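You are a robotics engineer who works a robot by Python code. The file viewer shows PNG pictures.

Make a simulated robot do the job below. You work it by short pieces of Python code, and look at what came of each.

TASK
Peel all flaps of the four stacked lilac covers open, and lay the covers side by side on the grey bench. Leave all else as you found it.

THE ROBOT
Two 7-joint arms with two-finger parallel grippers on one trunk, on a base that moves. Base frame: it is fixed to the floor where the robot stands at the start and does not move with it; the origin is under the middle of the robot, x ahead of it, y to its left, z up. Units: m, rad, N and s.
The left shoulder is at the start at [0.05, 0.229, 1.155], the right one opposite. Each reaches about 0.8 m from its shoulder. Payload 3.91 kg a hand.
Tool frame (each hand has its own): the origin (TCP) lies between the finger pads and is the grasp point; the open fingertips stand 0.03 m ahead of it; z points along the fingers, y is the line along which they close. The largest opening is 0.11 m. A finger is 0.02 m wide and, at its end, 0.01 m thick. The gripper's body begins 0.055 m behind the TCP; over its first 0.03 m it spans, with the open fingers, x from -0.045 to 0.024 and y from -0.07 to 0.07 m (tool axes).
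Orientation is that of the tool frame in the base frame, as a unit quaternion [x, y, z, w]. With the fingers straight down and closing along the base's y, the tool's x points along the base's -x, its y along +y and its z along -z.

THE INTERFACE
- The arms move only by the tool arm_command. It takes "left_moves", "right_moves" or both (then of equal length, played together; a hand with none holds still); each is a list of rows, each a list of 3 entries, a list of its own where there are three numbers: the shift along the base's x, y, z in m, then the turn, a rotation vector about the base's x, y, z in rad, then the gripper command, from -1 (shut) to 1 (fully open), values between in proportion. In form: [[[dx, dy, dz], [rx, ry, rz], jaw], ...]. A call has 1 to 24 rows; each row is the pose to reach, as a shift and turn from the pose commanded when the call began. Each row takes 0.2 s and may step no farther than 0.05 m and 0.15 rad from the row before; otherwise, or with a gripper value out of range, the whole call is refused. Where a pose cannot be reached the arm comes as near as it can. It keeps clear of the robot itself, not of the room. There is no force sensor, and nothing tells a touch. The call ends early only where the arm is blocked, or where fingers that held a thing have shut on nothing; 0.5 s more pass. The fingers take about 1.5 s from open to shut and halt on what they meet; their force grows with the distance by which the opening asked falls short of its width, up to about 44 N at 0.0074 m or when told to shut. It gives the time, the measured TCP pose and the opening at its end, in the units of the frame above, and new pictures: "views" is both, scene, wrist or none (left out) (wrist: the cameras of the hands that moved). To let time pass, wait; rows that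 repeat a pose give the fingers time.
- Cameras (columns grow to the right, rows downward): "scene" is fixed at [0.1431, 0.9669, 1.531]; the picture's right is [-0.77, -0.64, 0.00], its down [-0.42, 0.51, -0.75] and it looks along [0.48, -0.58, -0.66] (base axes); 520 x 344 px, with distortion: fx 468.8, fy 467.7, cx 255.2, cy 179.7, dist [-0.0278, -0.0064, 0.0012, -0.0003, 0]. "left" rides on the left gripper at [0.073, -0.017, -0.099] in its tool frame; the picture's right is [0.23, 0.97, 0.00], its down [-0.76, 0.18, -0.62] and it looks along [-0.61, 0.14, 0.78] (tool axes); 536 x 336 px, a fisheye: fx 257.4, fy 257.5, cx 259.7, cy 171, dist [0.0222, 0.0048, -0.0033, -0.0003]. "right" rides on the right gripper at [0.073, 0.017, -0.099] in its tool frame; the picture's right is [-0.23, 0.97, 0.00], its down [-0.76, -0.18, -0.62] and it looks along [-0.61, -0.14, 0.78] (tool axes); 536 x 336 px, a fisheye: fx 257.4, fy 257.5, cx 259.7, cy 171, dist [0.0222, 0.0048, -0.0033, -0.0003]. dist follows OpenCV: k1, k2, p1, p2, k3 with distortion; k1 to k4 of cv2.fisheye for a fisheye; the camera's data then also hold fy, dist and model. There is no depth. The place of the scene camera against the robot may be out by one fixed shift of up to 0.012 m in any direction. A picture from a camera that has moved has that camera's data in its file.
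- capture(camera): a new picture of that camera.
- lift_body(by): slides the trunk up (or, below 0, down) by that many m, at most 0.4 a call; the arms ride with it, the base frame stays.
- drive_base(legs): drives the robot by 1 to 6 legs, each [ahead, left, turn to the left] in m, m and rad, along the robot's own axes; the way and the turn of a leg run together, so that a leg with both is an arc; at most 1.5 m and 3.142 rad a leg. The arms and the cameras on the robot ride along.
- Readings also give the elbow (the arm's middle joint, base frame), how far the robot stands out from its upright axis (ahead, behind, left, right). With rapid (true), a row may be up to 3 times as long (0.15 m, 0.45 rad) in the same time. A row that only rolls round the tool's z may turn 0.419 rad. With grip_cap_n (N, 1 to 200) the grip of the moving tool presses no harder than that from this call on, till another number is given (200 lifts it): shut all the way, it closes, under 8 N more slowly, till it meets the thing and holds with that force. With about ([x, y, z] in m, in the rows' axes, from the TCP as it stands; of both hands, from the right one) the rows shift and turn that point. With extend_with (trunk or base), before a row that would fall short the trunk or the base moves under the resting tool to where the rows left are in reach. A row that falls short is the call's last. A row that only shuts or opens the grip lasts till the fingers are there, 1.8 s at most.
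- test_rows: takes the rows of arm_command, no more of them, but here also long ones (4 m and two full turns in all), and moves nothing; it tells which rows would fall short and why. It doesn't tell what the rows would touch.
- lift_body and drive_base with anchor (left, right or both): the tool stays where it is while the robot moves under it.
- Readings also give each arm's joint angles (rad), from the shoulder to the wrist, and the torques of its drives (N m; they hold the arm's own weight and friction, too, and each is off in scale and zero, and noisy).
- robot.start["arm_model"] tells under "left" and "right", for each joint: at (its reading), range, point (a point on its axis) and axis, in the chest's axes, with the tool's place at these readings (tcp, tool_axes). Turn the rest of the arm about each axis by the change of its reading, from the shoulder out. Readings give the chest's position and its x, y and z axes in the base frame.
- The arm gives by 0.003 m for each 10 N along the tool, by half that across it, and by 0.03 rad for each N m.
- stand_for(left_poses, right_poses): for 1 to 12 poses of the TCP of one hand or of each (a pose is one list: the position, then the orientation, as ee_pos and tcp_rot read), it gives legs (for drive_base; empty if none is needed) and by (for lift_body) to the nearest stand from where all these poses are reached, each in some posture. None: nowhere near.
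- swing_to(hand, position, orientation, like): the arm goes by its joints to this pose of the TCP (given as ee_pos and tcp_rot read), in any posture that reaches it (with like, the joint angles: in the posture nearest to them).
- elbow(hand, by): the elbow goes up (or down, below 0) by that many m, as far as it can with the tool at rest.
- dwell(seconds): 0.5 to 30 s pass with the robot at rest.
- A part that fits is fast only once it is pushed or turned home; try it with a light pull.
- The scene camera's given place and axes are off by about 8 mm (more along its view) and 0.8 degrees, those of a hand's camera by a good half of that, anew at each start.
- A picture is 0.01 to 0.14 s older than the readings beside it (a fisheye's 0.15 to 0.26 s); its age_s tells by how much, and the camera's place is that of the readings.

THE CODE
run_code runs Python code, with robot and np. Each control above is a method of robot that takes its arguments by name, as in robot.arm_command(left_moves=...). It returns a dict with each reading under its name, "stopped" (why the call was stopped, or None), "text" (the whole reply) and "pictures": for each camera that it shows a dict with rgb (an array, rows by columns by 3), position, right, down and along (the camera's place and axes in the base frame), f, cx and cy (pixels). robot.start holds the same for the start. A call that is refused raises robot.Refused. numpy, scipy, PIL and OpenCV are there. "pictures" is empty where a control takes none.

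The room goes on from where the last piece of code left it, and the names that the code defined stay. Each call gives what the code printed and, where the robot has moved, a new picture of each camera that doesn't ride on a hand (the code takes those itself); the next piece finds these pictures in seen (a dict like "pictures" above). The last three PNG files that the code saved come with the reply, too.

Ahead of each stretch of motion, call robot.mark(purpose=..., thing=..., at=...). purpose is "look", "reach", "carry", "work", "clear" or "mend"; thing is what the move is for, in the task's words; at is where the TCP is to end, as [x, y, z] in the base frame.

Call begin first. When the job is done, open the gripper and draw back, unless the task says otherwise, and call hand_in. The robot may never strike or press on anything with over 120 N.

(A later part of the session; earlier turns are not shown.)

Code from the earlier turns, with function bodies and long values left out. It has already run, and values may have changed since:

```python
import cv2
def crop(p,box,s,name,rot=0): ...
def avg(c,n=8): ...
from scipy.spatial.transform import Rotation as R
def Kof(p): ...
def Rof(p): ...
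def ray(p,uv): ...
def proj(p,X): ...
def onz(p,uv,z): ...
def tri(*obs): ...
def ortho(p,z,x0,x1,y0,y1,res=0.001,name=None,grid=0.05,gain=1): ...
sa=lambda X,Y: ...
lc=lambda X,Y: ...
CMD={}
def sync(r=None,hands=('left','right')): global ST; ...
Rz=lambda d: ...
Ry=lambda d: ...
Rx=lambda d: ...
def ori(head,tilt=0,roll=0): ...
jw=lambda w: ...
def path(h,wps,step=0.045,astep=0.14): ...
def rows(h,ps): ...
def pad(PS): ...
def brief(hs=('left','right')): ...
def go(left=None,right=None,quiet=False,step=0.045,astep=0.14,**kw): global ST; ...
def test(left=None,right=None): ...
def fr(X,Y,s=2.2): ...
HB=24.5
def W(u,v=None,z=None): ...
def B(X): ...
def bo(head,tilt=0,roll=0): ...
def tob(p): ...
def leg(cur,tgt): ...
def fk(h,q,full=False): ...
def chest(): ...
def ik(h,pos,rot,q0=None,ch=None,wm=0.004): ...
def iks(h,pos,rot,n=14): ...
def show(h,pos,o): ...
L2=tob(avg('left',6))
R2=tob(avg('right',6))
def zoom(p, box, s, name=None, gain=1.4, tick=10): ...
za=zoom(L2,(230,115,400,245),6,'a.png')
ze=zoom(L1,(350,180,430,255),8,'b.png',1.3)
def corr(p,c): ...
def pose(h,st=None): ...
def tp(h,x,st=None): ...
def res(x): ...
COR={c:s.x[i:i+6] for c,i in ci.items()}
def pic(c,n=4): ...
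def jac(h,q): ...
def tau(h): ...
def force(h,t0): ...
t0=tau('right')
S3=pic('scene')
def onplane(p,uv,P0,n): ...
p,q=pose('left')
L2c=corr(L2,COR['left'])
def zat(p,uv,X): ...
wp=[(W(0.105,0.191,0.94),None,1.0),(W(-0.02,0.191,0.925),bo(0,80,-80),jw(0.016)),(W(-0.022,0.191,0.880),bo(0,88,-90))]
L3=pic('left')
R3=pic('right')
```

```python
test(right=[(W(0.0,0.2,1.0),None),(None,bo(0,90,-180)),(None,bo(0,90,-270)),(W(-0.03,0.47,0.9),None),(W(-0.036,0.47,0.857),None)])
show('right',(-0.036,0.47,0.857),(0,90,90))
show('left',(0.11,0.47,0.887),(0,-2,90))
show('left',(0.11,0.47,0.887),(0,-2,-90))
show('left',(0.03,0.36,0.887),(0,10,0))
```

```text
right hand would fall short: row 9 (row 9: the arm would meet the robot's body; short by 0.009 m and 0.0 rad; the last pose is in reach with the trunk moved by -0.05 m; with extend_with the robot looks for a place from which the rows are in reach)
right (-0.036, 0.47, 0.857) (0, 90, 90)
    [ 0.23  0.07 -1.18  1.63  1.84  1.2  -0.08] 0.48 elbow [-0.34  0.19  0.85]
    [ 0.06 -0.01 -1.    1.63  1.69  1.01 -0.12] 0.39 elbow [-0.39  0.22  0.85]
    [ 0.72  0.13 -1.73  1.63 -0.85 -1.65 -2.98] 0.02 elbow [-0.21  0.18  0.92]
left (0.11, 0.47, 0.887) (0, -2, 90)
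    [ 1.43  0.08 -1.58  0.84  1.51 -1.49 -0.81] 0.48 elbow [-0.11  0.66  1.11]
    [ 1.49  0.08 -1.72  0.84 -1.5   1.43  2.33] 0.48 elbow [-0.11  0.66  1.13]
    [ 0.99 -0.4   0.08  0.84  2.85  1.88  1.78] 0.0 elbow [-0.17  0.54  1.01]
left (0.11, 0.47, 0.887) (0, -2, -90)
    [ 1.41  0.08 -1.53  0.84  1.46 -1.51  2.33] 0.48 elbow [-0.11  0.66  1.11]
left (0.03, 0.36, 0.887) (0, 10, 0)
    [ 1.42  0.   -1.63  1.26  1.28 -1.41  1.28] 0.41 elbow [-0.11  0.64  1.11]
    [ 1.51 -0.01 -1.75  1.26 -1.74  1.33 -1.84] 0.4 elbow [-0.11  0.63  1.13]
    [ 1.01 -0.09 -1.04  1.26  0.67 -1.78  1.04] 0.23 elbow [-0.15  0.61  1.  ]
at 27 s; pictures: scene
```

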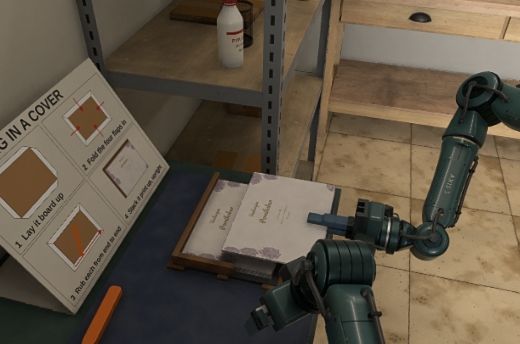

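```python
robot.mark(purpose='carry',thing='top lilac cover',at=W(-0.03,0.47,0.857).tolist())
go(right=[(W(0.0,0.2,0.99),bo(0,90,-130)),(W(0.0,0.24,1.01),bo(0,90,-180)),(W(-0.01,0.33,0.98),bo(0,90,-270)),(W(-0.02,0.42,0.94),None)],
   left=[(W(0.07,0.55,1.04),bo(0,15,0))])
r=robot.lift_body(by=-0.05); sync(r)
go(right=[(W(-0.033,0.47,0.866),bo(0,90,-270))],left=[(W(0.075,0.56,0.95),bo(0,10,0))])
L3=pic('left'); R3=pic('right')
zl=zoom(L3,(0,0,536,336),2.2,'a.png',1.2,50); zr=zoom(R3,(0,0,536,336),2,'b.png',1.2,50)
```

```text
left [0.3311, 0.7644, 1.0399] err mm [ 0.5 -0.1 -0.1] deg [-0.  -0.2 -0.3] w 0.11 
   q [1.45, 0.496, -1.185, 1.58, 1.232, -1.754, 0.977] tau [13.74, 0.81, 5.63, 0.33, -0.2, 0.22, 0.01] elb [0.0391, 0.8917, 1.1309]
right [0.3035, 0.6086, 0.9402] err mm [ 0.9 -0.3  0.2] deg [-0.1  0.1 -0.3] w 0.0022 
   q [1.304, 0.175, -2.094, 1.953, -0.333, -1.929, -2.716] tau [12.38, -1.29, 5.44, 1.35, -1.06, -0.48, 0.04] elb [0.3157, 0.33, 1.0614]
left [0.3295, 0.7756, 0.9494] err mm [-1.5 -0.1 -0.6] deg [-0.   0.2  0.3] w 0.11 
   q [1.388, 0.496, -1.206, 1.508, 1.244, -1.731, 0.927] tau [14.62, 0.28, 5.69, 0.57, -0.13, 0.11, 0.06] elb [0.0413, 0.891, 1.0607]
right [0.2677, 0.6492, 0.8646] err mm [-2.4  0.2 -1.4] deg [-0.1 -0.   0.2] w 0.0022 
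   q [1.215, 0.005, -2.093, 1.787, -0.332, -1.951, -2.719] tau [12.06, -2.24, 5.61, 1.58, -1.12, -0.58, 0.02] elb [0.2868, 0.3758, 0.9917]
at 35 s; pictures: scene, a.png, b.png
```

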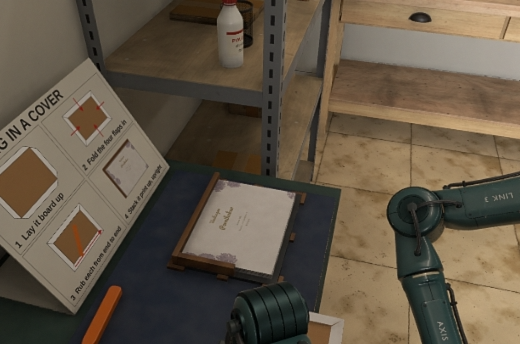

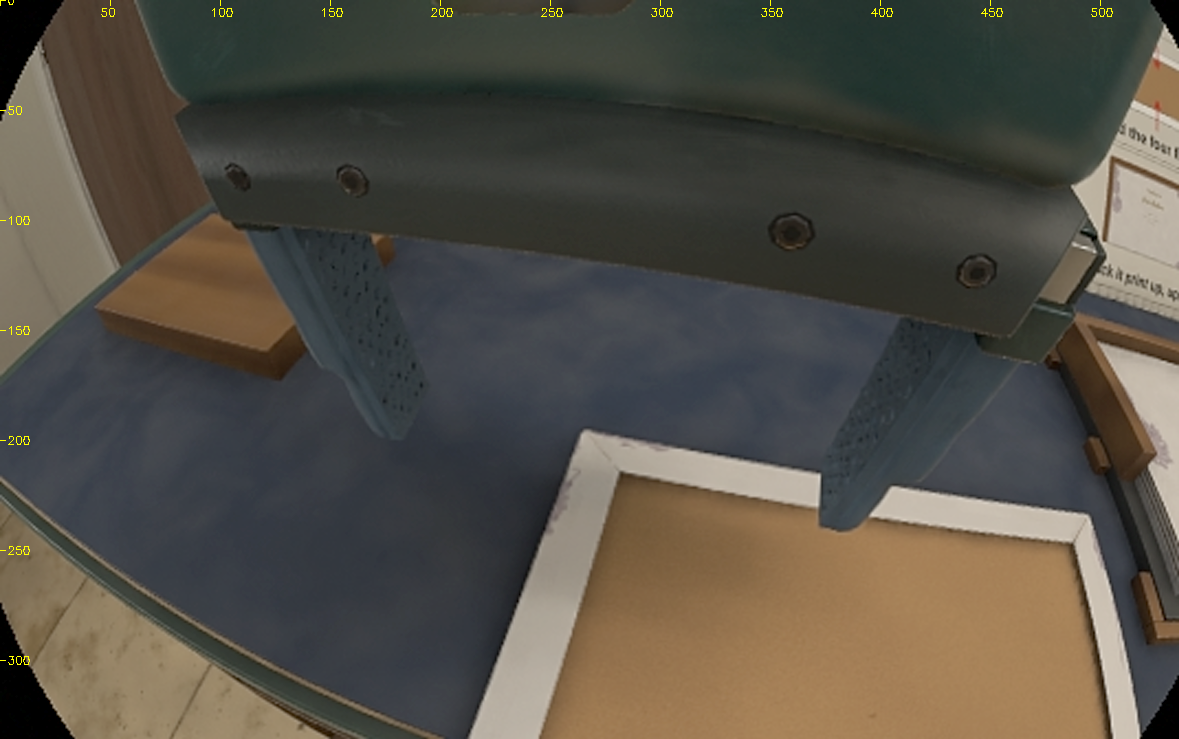

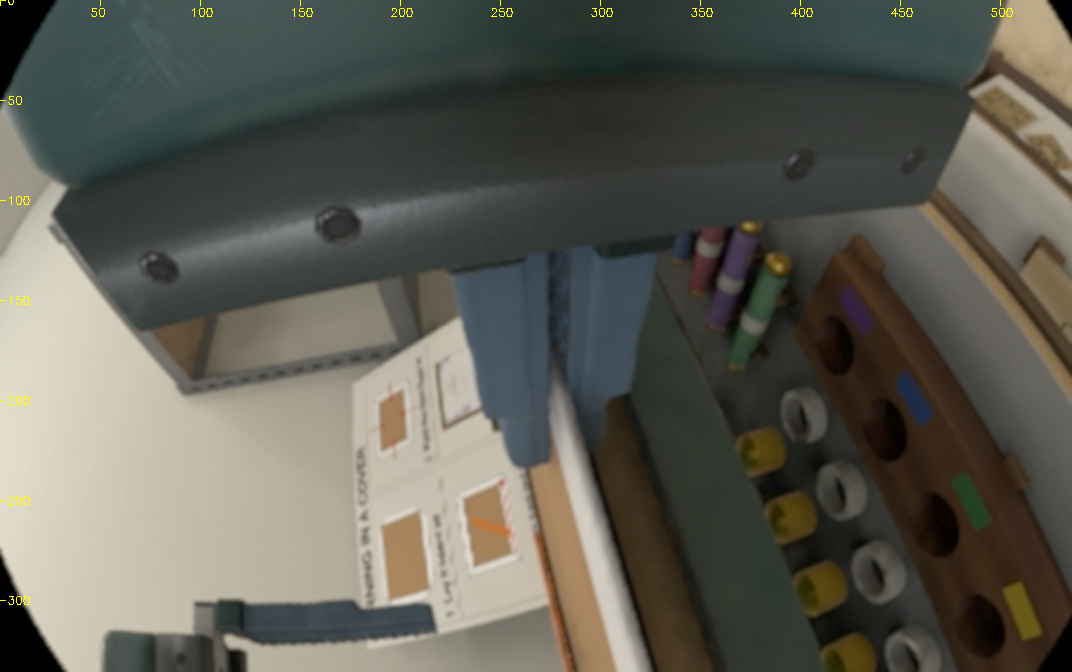

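```python
L3=pic('left',12)
z1=zoom(L3,(235,180,335,260),10,'a.png',1.1); z2=zoom(L3,(436,215,536,300),10,'b.png',1.1)
for uv in [(583,429),(619,472),(1089,513),(1074,543),(469,738),(539,738),(1111,738),(1141,738)]: print(onz(L3,zl(*uv),0.866))
ortho(L3,0.866,-0.02,0.18,0.32,0.66,0.0003,'c.png',0.02)
```

```text
[0.1308 0.579  0.866 ]
[0.1141 0.5611 0.866 ]
[0.1313 0.3525 0.866 ]
[0.1141 0.3681 0.866 ]
[0.0111 0.58   0.866 ]
[0.017  0.5617 0.866 ]
[0.031  0.3698 0.866 ]
[0.0295 0.3533 0.866 ]
at 35 s; pictures: a.png, b.png, c.png
```

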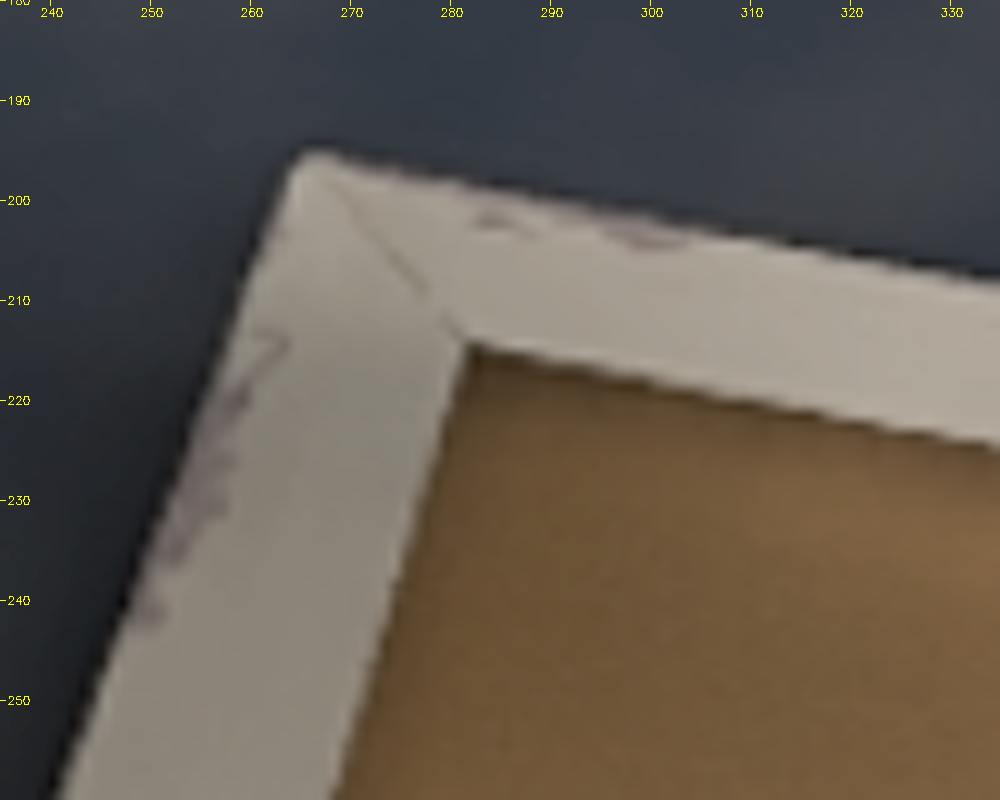

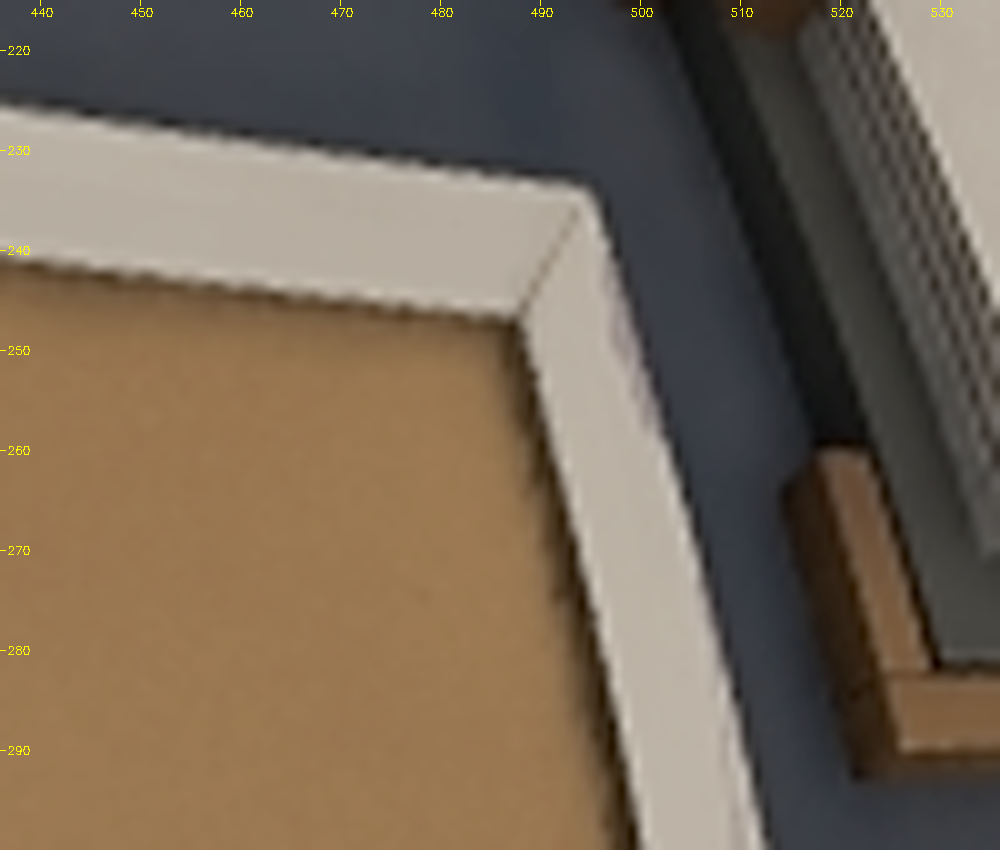

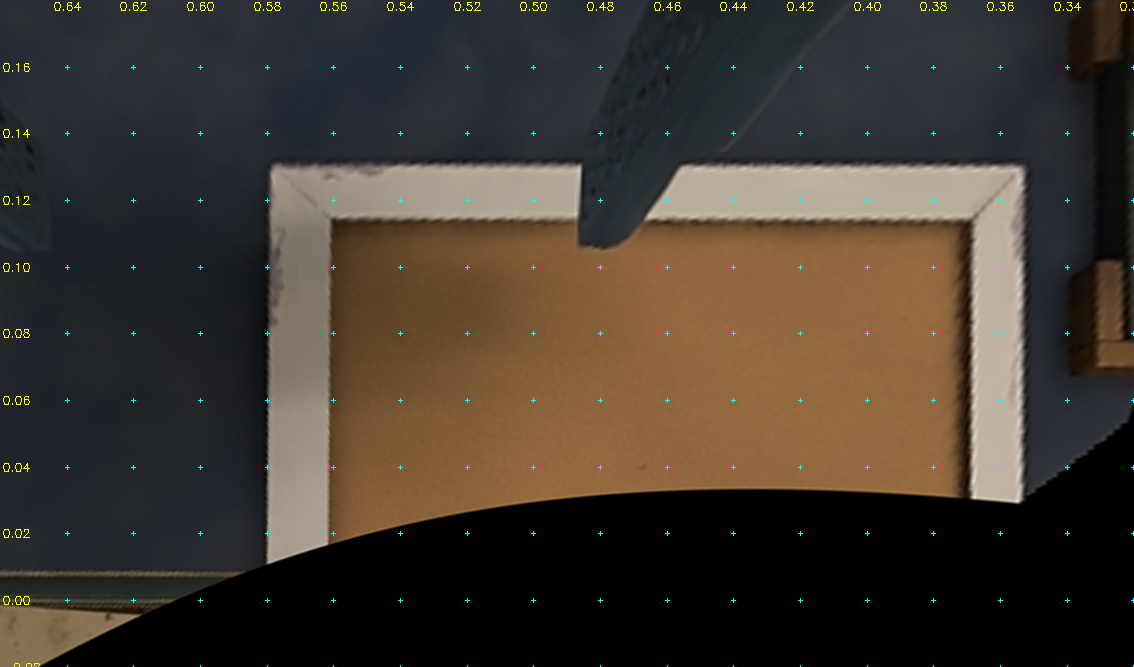

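```python
def peelrot(head,tilt,roll,d,lean):
    q=ori(head,tilt,roll); ax=np.cross(d,[0,0,1.])   # tilts d upward
    return R.from_rotvec(ax*np.radians(lean))*q
def tipoff(q,d,w):
    s=-np.sign(np.dot(q.apply([0,1,0]),d)); xs=-np.sign(q.apply([1,0,0])[2]) if abs(q.apply([1,0,0])[2])>0.01 else 0
    return np.array([0.01*xs,s*w/2,0.03])
def wpt(P,q,off,j=None,st=0.045): return (W(np.array(P)-q.apply(off)),Rz(HB)*q,j,st)
dL=np.array([0,1.,0]); qL=peelrot(0,8,0,dL,5); offL=tipoff(qL,dL,0.04); print(offL,qL.apply([0,1,0]))
robot.mark(purpose='reach',thing='left flap of the first cover',at=wpt([0.035,0.553,0.858],qL,offL)[0].tolist())
tr0=tau('right')
go(right=[(W(-0.031,0.47,0.8565),None,None,0.003)],left=[wpt([0.035,0.553,0.875],qL,offL,jw(0.04)),wpt([0.035,0.553,0.863],qL,offL,None,0.006)])
print(pose('right')[0],force('right',tr0)); tl0=tau('left'); tr0=tau('right')
for z in (0.860,0.858,0.856,0.854,0.852):
    go(left=[wpt([0.035,0.553,z],qL,offL)],quiet=True); F=force('left',tl0); print(z,tp('left',offL),F,pose('right')[0])
    if F[2]>2: break
L3=pic('left'); R3=pic('right')
zl=zoom(L3,(150,130,400,336),4,'a.png',1.2,20); zr=zoom(R3,(180,150,380,336),4,'b.png',1.2,20)
```

```text
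[ 0.01 -0.02  0.03] [0.     0.9962 0.0872]
left [0.2959, 0.7697, 0.8939] err mm [ 0.3 -1.1 -1.8] deg [-0.3  0.2  0. ] w 0.0403 
   q [1.295, 0.545, -1.271, 1.637, 1.18, -1.737, 1.0] tau [13.01, 1.1, 5.64, 1.22, -0.18, 0.11, 0.07] elb [0.0229, 0.8971, 1.0386]
right [0.2706, 0.6495, 0.8562] err mm [-1.3 -0.3 -0.3] deg [-0.1 -0.2  0.2] w 0.0022 
   q [1.201, 0.005, -2.103, 1.759, -0.34, -1.934, -2.702] tau [11.03, -3.08, 5.49, 0.92, -1.05, -0.6, 0.05] elb [0.2858, 0.3738, 0.9846]
[-0.0323  0.4702  0.8562] [-0.2393 -0.3848  0.96  ]
0.86 [0.0328 0.5539 0.8575] [-0.7205 -0.0639  0.0125] [-0.0324  0.4703  0.8561]
0.858 [0.0347 0.5537 0.8582] [-1.1109  0.2965  1.2276] [-0.0324  0.4703  0.8561]
0.856 [0.0348 0.5536 0.8578] [-0.6372  0.5772  3.127 ] [-0.0324  0.4703  0.8562]
at 38 s; pictures: scene, a.png, b.png
```

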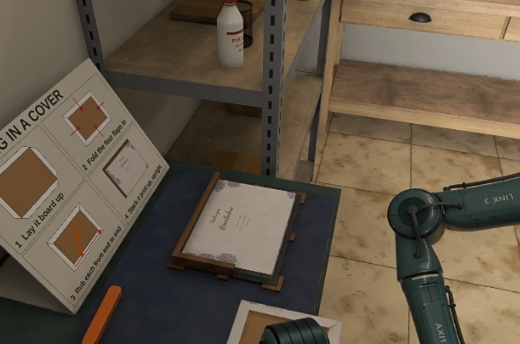

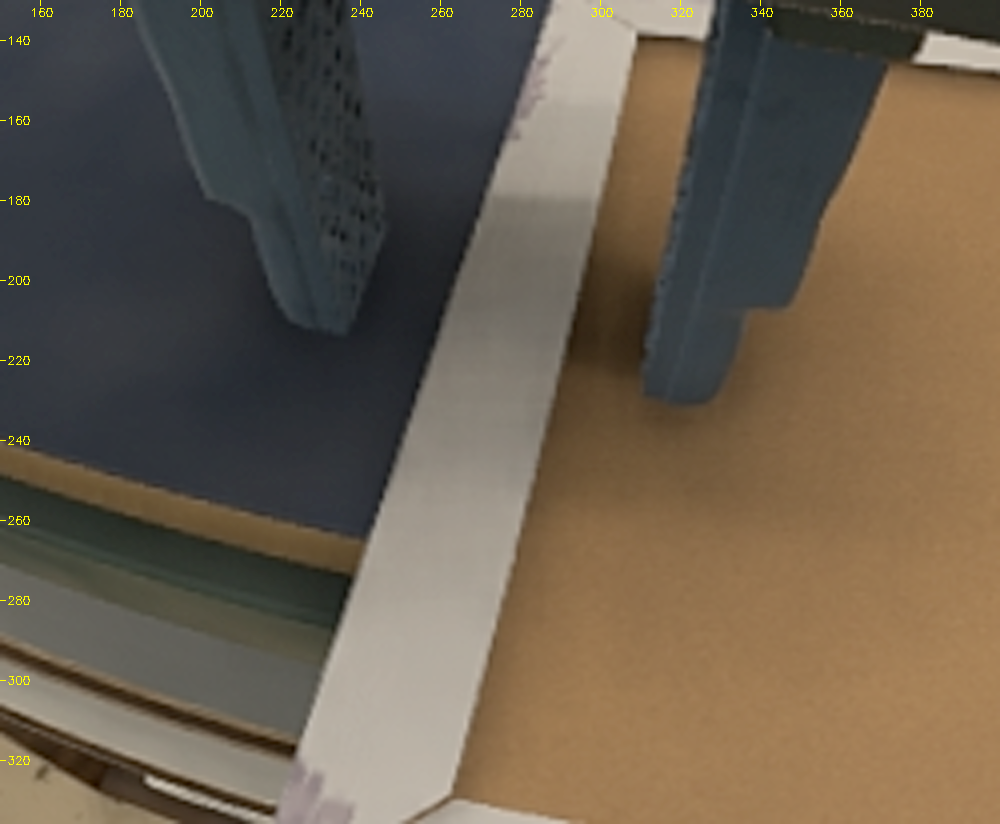

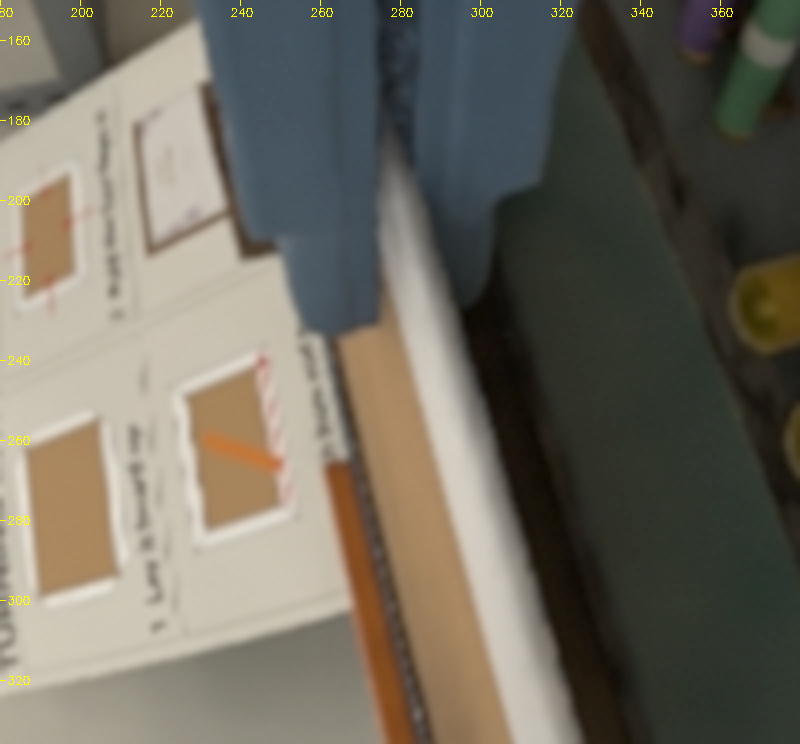

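```python
for uv in [(552,400),(408,400),(453,790),(637,32)]: print(onz(L3,zl(*uv),0.8585))
robot.mark(purpose='work',thing='left flap of the first cover',at=wpt([0.035,0.595,0.858],qL,offL)[0].tolist())
ims=[]
for v,z in [(0.5645,0.8578),(0.5665,0.861),(0.568,0.865)]:
    go(left=[wpt([0.035,v,z],qL,offL,None,0.004)],quiet=True); print(v,z,tp('left',offL),force('left',tl0),pose('right')[0],force('right',tr0))
    p=pic('left'); ims.append(p)
    zoom(p,(150,100,400,336),3,f's{len(ims)}.png',1.2,20)
```

```text
[0.0319 0.5637 0.8585]
[0.028  0.5823 0.8585]
[-0.02    0.5634  0.8585]
[0.1122 0.5639 0.8585]
0.5645 0.8578 [0.035  0.564  0.8579] [-0.0442 -2.0375  2.1383] [-0.0324  0.4707  0.8559] [ 1.3891  2.5786 -0.3491]
0.5665 0.861 [0.0354 0.5659 0.8604] [-1.0677 -1.9049  0.0694] [-0.0323  0.4706  0.8559] [ 0.7637  2.2609 -0.0824]
0.568 0.865 [0.0352 0.5671 0.8652] [ 0.2324 -0.6403 -0.4494] [-0.0325  0.4703  0.8559] [ 0.8378  1.0572 -0.0922]
at 41 s; pictures: scene, s1.png, s2.png, s3.png
```

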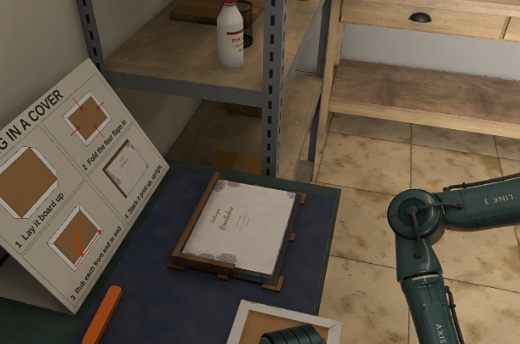

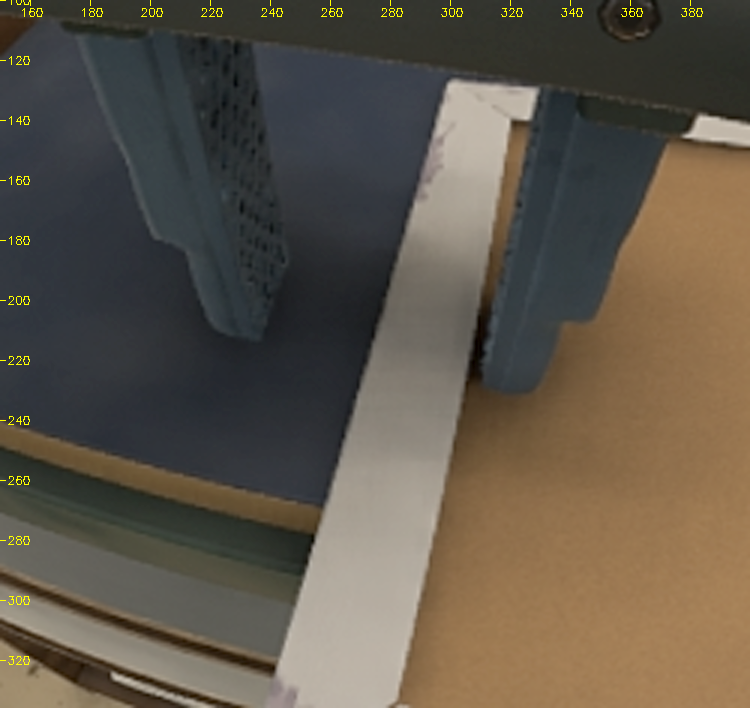

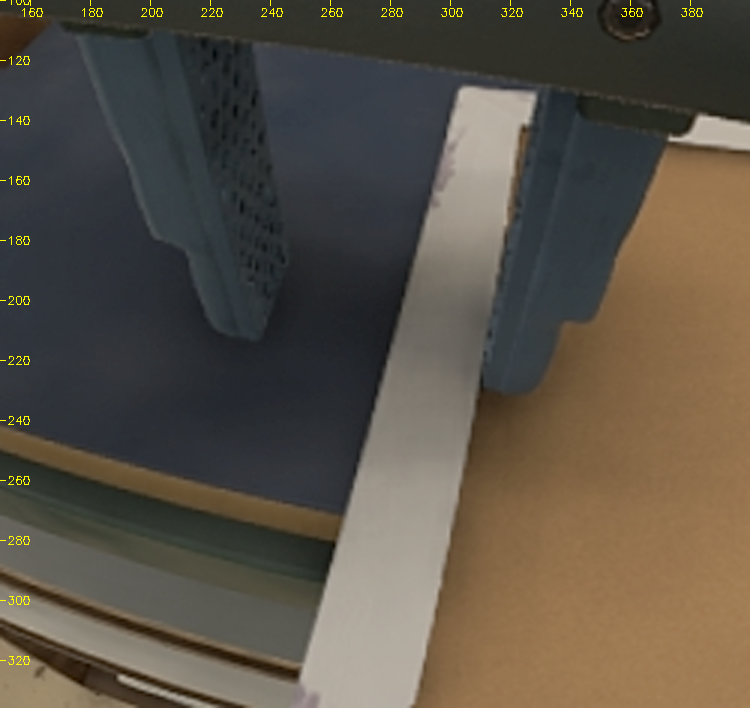

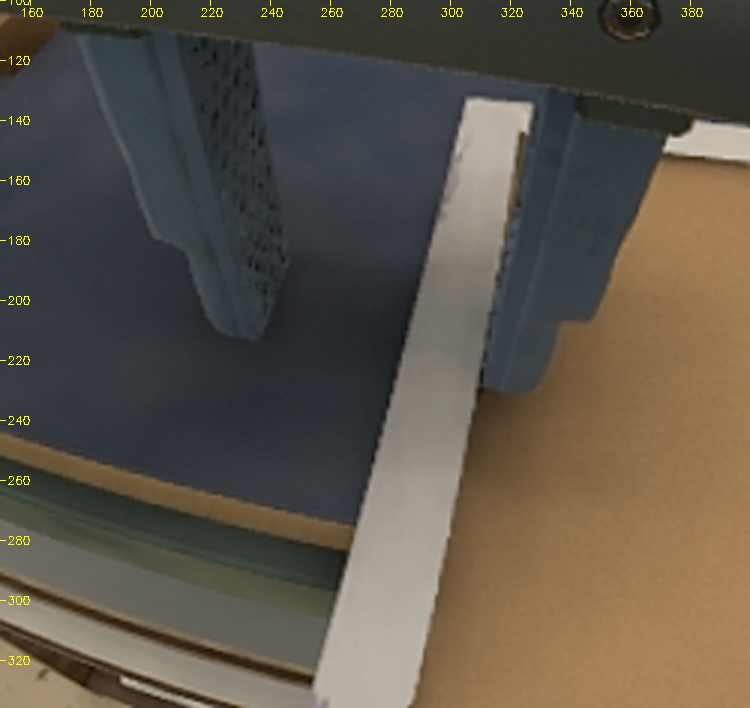

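```python
ims=[]
for seg in [[(0.571,0.8685),(0.577,0.870)],[(0.585,0.870),(0.592,0.866)]]:
    go(left=[wpt([0.035,v,z],qL,offL,None,0.004) for v,z in seg],quiet=True); print(tp('left',offL),force('left',tl0),pose('right')[0],force('right',tr0))
    p=pic('left'); ims.append(p)
    zoom(p,(150,100,400,336),3,f's{len(ims)}.png',1.2,20)
```

```text
[0.0363 0.5772 0.8698] [ 0.0101 -0.0931 -0.2471] [-0.0324  0.4703  0.8559] [ 1.4218 -0.1982 -0.5517]
[0.0362 0.5926 0.865 ] [-0.9838 -0.4194  0.7602] [-0.0324  0.4703  0.8559] [-0.2635  0.0071 -0.0889]
at 43 s; pictures: scene, s1.png, s2.png
```

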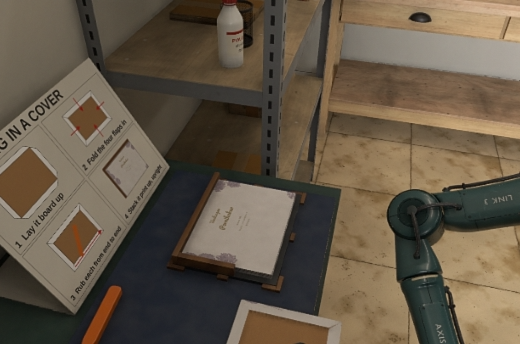

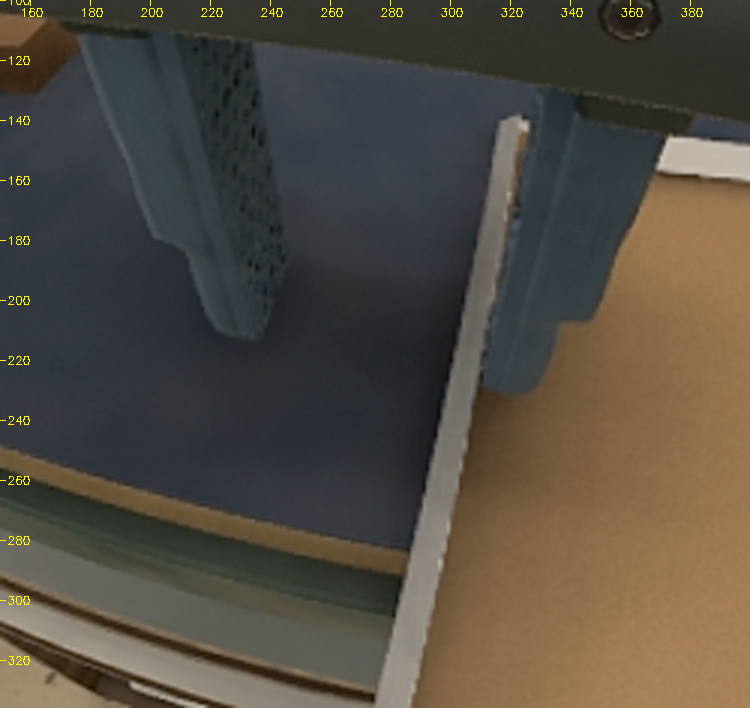

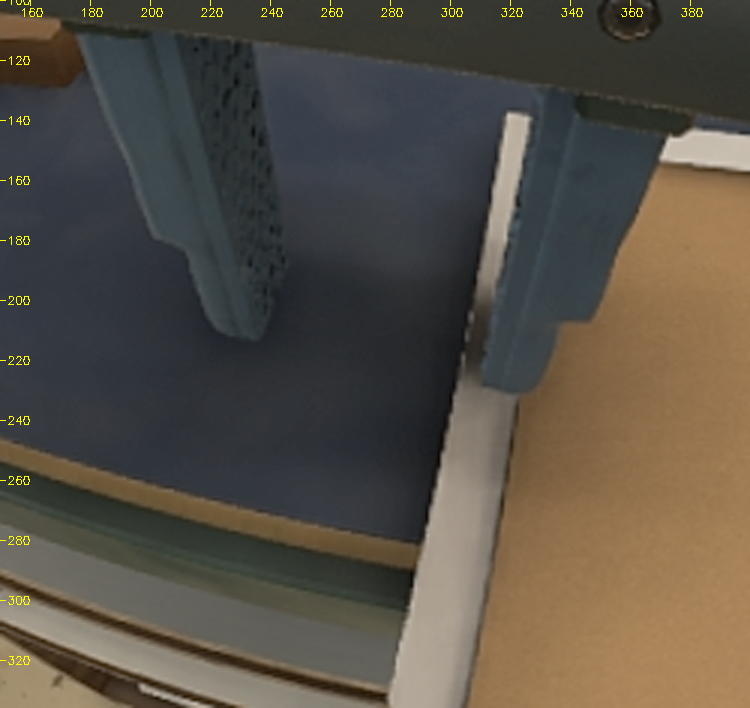

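```python
go(left=[wpt([0.035,0.596,0.860],qL,offL,None,0.004),wpt([0.035,0.596,0.8545],qL,offL,None,0.004)],quiet=True); print(tp('left',offL),force('left',tl0))
dR=np.array([0,-1.,0]); qR=peelrot(0,8,0,dR,5); offR=tipoff(qR,dR,0.04)
w1=[wpt([0.04,0.595,0.885],qL,offL),wpt([0.07,0.54,0.91],qL,offL)]
test(left=w1+[wpt([0.08,0.385,0.89],qR,offR),wpt([0.08,0.381,0.858],qR,offR),wpt([0.08,0.34,0.858],qR,offR)])
test(left=w1+[wpt([0.08,0.385,0.89],qR,offR),wpt([0.035,0.381,0.858],qR,offR),wpt([0.035,0.34,0.858],qR,offR)])
robot.mark(purpose='reach',thing='right flap of the first cover',at=wpt([0.035,0.381,0.858],qR,offR)[0].tolist())
go(left=w1)
L3=pic('left'); zl=zoom(L3,(0,0,536,336),2.2,'a.png',1.2,50)
ortho(L3,0.8575,-0.06,0.18,0.30,0.66,0.00035,'c.png',0.02)
```

```text
[0.0356 0.5956 0.8558] [-0.7794 -0.4861  2.9351]
every row is in reach
every row is in reach
left [0.3341, 0.7747, 0.9417] err mm [ 1.3  1.3 -1. ] deg [-0.1  0.2  0.1] w 0.0406 
   q [1.41, 0.438, -1.246, 1.443, 1.227, -1.792, 0.913] tau [14.05, 0.63, 5.43, 0.8, -0.23, 0.17, 0.09] elb [0.051, 0.8789, 1.064]
at 45 s; pictures: scene, a.png, c.png
```

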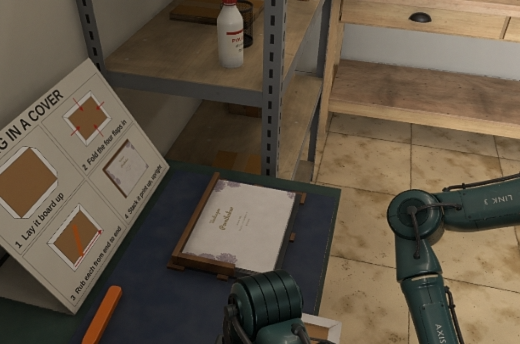

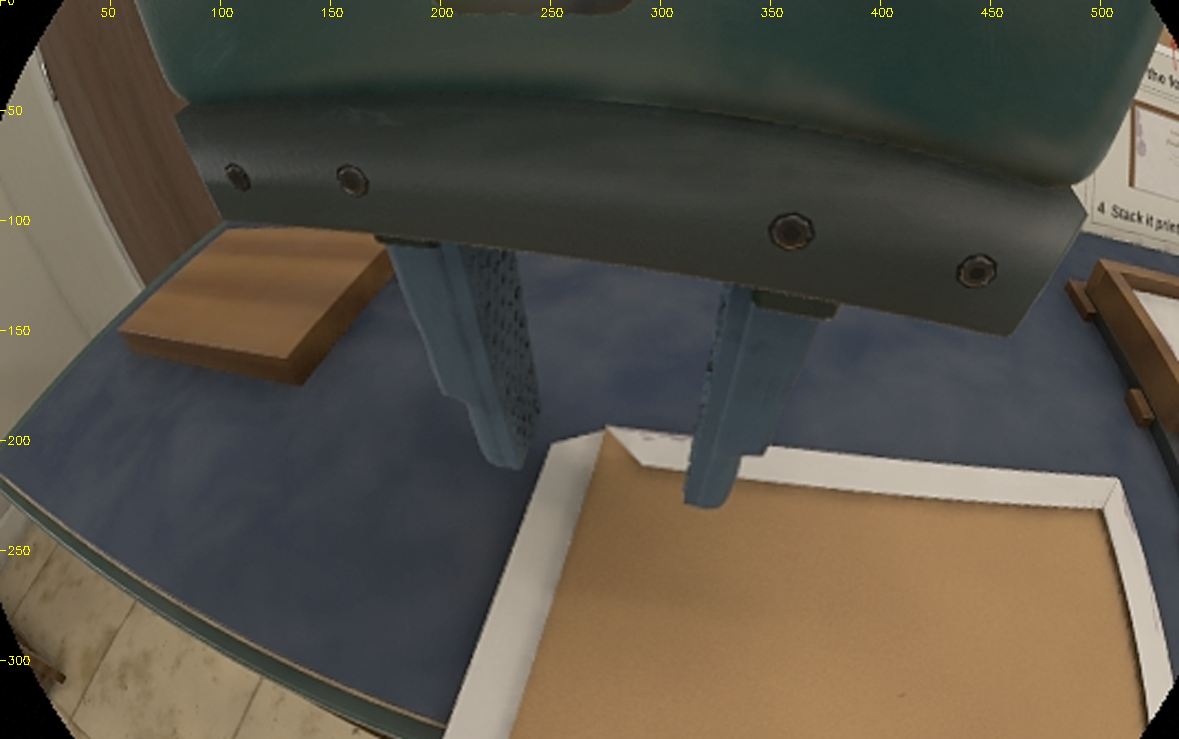

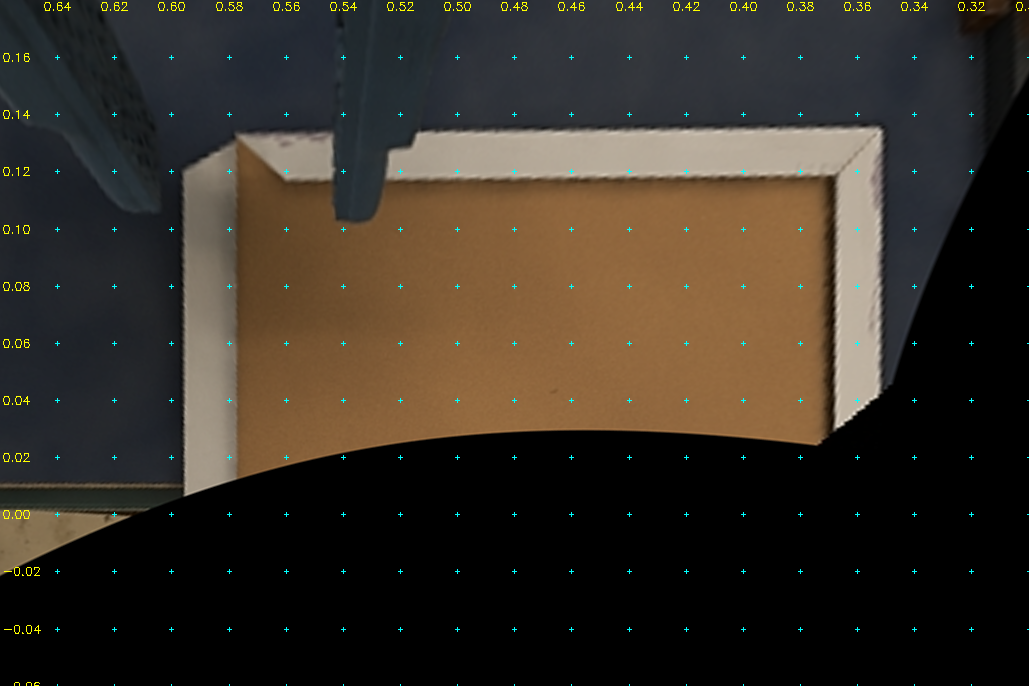

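```python
p,q=pose('left')
for uv in [(311.3,228.5),(236.3,213.3)]:
    print(q.inv().apply(onplane(L3,fr(*uv,1),p+q.apply([0,0,0.03]),q.apply([0,0,1]))-p))
def prof(p,P0,d,r0,r1,z):
    rs=np.arange(r0,r1,0.0002); X=np.array([P0[0],P0[1],z])+rs[:,None]*d
    uv=proj(p,X).astype(np.float32); c=cv2.remap(p['rgb'],uv[:,:1],uv[:,1:],cv2.INTER_LINEAR)[:,0].astype(float)
    return rs,c
def edge(h,p,off,d,z=0.860):
    P=tp(h,off); a=pose(h)[1].apply([1,0,0]); a[2]=0; a-=d*np.dot(a,d); a/=np.linalg.norm(a); out=[]
    for s in (0.008,0.014,0.020,0.026):
        rs,c=prof(p,P+a*s,d,-0.002,0.024,z); b=c[:,2]; g=b[4:]-b[:-4]; out.append(rs[np.argmax(g)+2])
    print('gap mm',np.round(np.array(out)*1e3,1),'P',P)
    return P,float(np.median(out))
go(left=[wpt([0.05,0.39,0.885],qR,offR),wpt([0.035,0.381,0.868],qR,offR),wpt([0.035,0.381,0.861],qR,offR,None,0.004)])
L3=pic('left'); P,g=edge('left',L3,offR,dR); zoom(L3,(100,100,400,336),3,'a.png',1.2,20)
```

```text
[ 0.0112 -0.0206  0.03  ]
[0.0117 0.0212 0.03  ]
left [0.3811, 0.5832, 0.8928] err mm [-0.1  0.3 -0.9] deg [-0.2  0.3  0.3] w 0.0406 
   q [1.321, 0.033, -1.286, 1.271, 1.161, -1.616, 1.168] tau [14.26, -1.03, 5.3, 1.28, -0.11, 0.21, 0.01] elb [0.1193, 0.773, 1.0341]
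gap mm [7.4 7.4 7.4 7.4] P [0.0347 0.3812 0.8601]
at 47 s; pictures: scene, a.png
```

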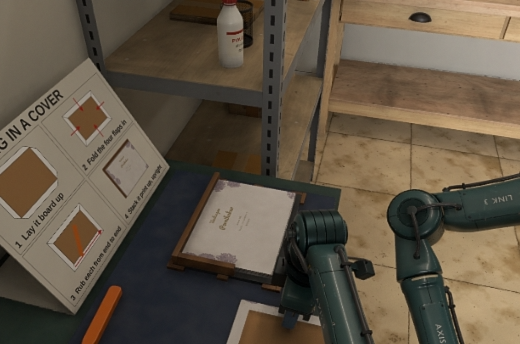

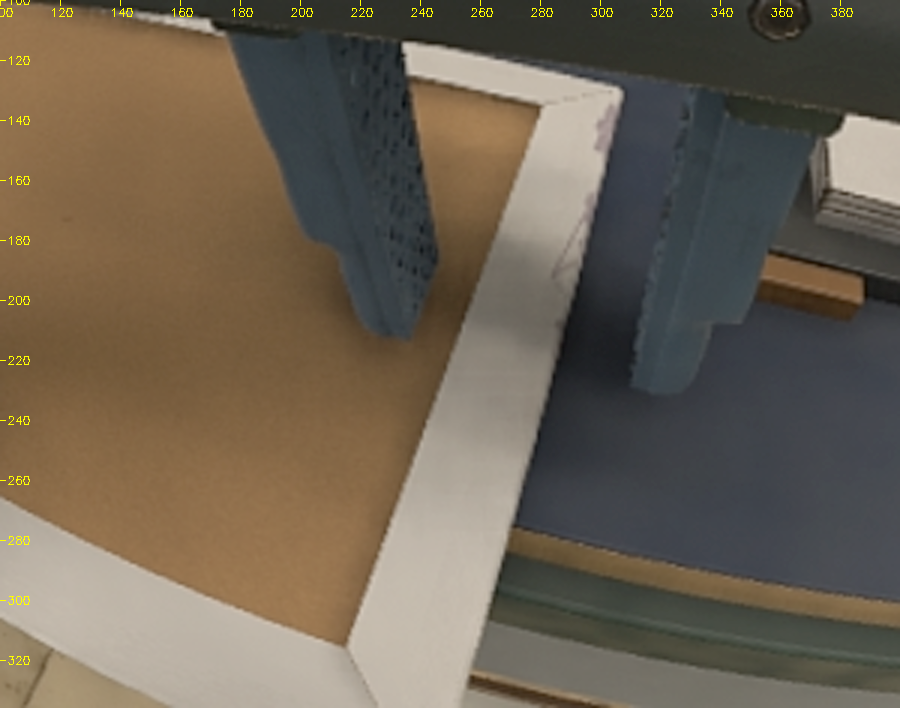

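```python
Z0=0.8578
ARC=[(-0.004,0.0),(0.0008,0.0),(0.0016,0.003),(0.003,0.007),(0.006,0.0105),(0.012,0.012),(0.020,0.012),(0.027,0.008),(0.030,0.002),(0.030,-0.003)]
def peel(h,q,off,d,P,g,z0=Z0,extra=0.0015,arc=ARC):
    Pc=B(CMD[h][0])+q.apply(off)
    C=Pc+d*(np.dot(P-Pc,d)+g+extra)
    t0=tau(h)
    ok=go(**{h:[wpt([*(C+d*r)[:2],z0+z],q,off) for r,z in arc]},quiet=True); print('end',tp(h,off),force(h,t0))
    return C+d*arc[-1][0]
robot.mark(purpose='work',thing='right flap of the first cover',at=wpt([0.035,0.342,0.855],qR,offR)[0].tolist())
E=peel('left',qR,offR,dR,P,g)
L3=pic('left'); zoom(L3,(100,100,400,336),3,'a.png',1.2,20)
dB=np.array([1.,0,0]); dF=-dB
for roll in (90,-90):
    qB=R.from_rotvec(np.cross(dB,[0,0,1.])*np.radians(5))*ori(-roll,8,0); offB=tipoff(qB,dB,0.04); print(roll,offB,qB.apply([1,0,0]))
    test(left=[wpt([0.05,0.36,0.89],qR,offR),wpt([0.105,0.47,0.88],qB,offB),wpt([0.105,0.47,0.858],qB,offB),wpt([0.147,0.47,0.858],qB,offB)])
```

```text
end [0.0344 0.3419 0.8555] [1.0426 0.731  3.2246]
90 [ 0.01 -0.02  0.03] [ 0.0121  0.9903 -0.1386]
every row is in reach
-90 [0.01 0.02 0.03] [ 0.0121 -0.9903 -0.1386]
every row is in reach
at 50 s; pictures: scene, a.png
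```

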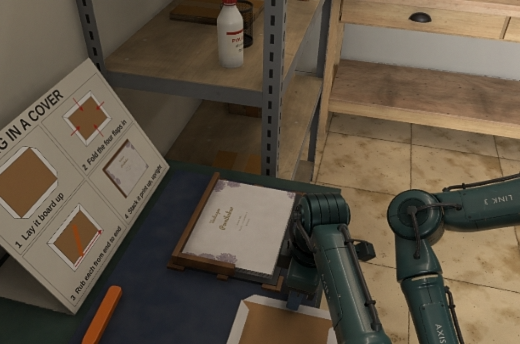

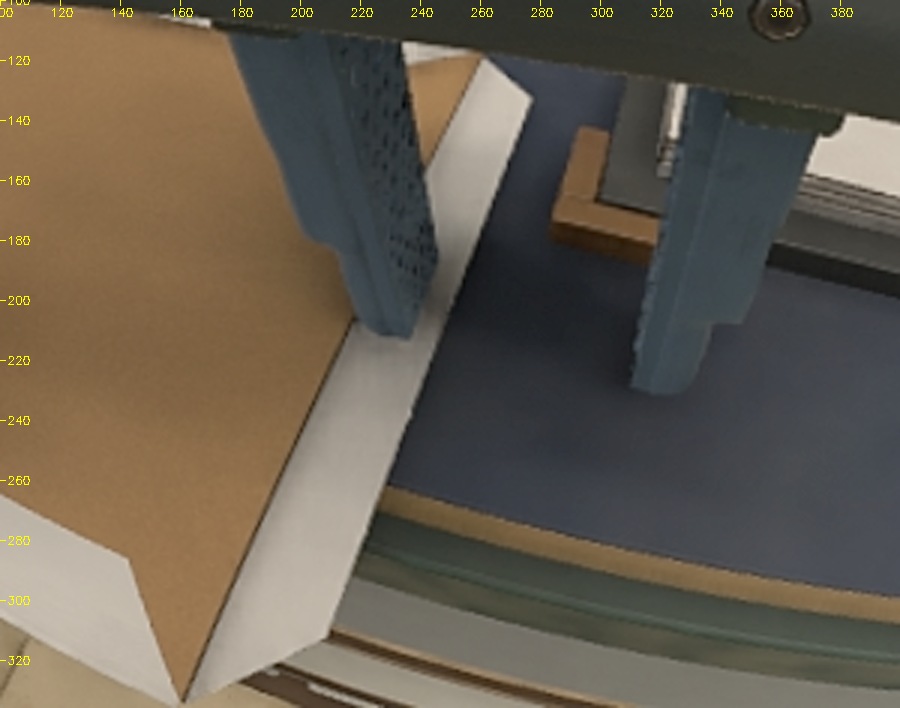

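```python
qB=peelrot(-90,8,0,dB,5); offB=tipoff(qB,dB,0.04)
qF=peelrot(-90,8,0,dF,5); offF=tipoff(qF,dF,0.04)
robot.mark(purpose='reach',thing='back flap of the first cover',at=wpt([0.108,0.48,0.858],qB,offB)[0].tolist())
go(left=[wpt([0.035,0.345,0.88],qR,offR),wpt([0.106,0.48,0.873],qB,offB),wpt([0.108,0.48,0.861],qB,offB,None,0.006)])
L3=pic('left'); P,g=edge('left',L3,offB,dB); zoom(L3,(0,0,536,336),2,'a.png',1.2,50)
if 0.004<g<0.016:
    robot.mark(purpose='work',thing='back flap of the first cover',at=wpt([0.148,0.48,0.855],qB,offB)[0].tolist())
    E=peel('left',qB,offB,dB,P,g)
    L4=pic('left'); zoom(L4,(0,0,536,336),2,'b.png',1.2,50)
```

```text
left [0.4132, 0.7183, 0.8937] err mm [ 0.9 -0.2 -0. ] deg [ 0.1 -0.1 -0.1] w 0.0406 
   q [1.4, 0.202, -1.319, 1.028, 1.347, -1.506, -0.789] tau [15.27, 0.21, 4.88, 1.41, -0.07, 0.26, 0.08] elb [0.0972, 0.8237, 1.0554]
gap mm [4.6 4.6 4.6 4.6] P [0.1088 0.4795 0.861 ]
end [0.1439 0.4806 0.8561] [-0.234  -0.1263  2.2334]
at 56 s; pictures: scene, a.png, b.png
```

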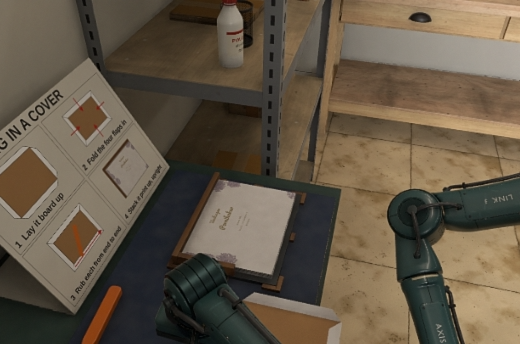

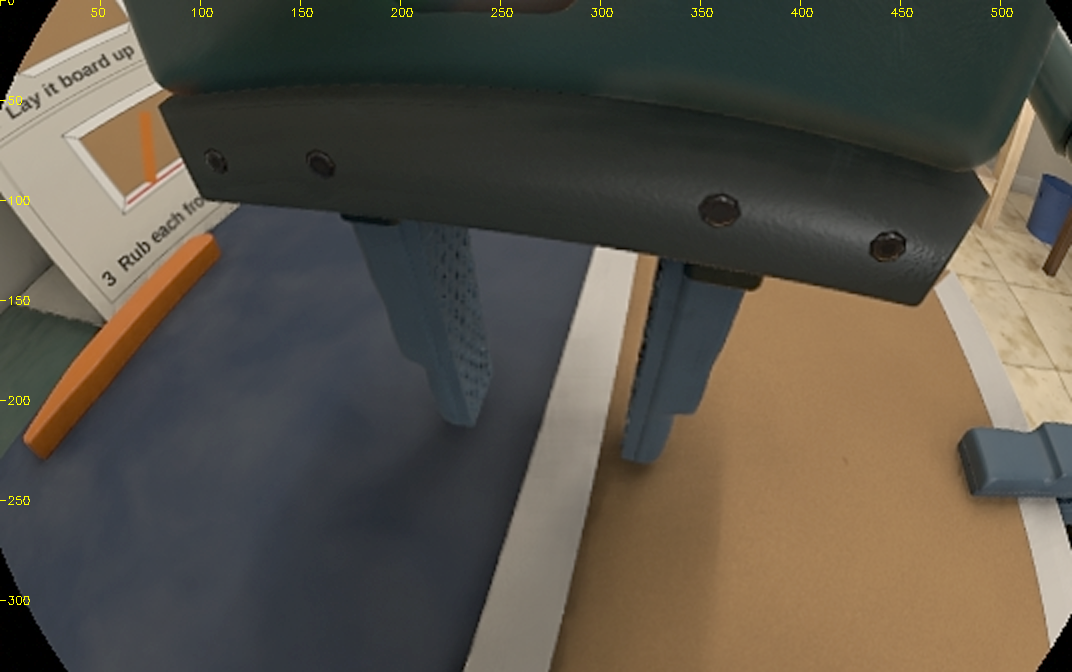

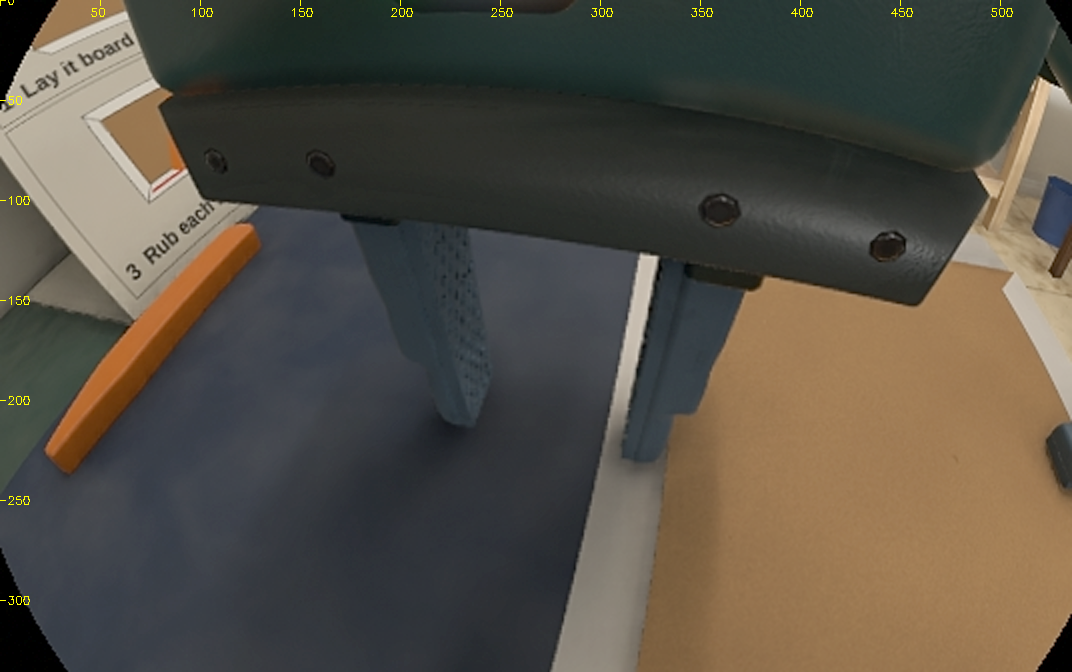

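```python
qH=ori(20,45,-270); offH=np.array([0,-0.0065-0.008,0.029])
print(qH.apply([0,1,0]))
wH=[(W(-0.085,0.465,0.858),None),(W(-0.08,0.43,0.905),bo(7,75,-270)),wpt([0.045,0.39,0.875],qH,offH),wpt([0.045,0.39,0.862],qH,offH,None,0.007)]
test(right=wH,left=[(None,None),(None,None),wpt([0.14,0.49,0.885],qB,offB),wpt([-0.011,0.55,0.875],qF,offF),wpt([-0.011,0.55,0.858],qF,offF),wpt([-0.055,0.55,0.85],qF,offF)])
```

```text
[0.6645 0.2418 0.7071]
every row is in reach
at 56 s; pictures: scene
```

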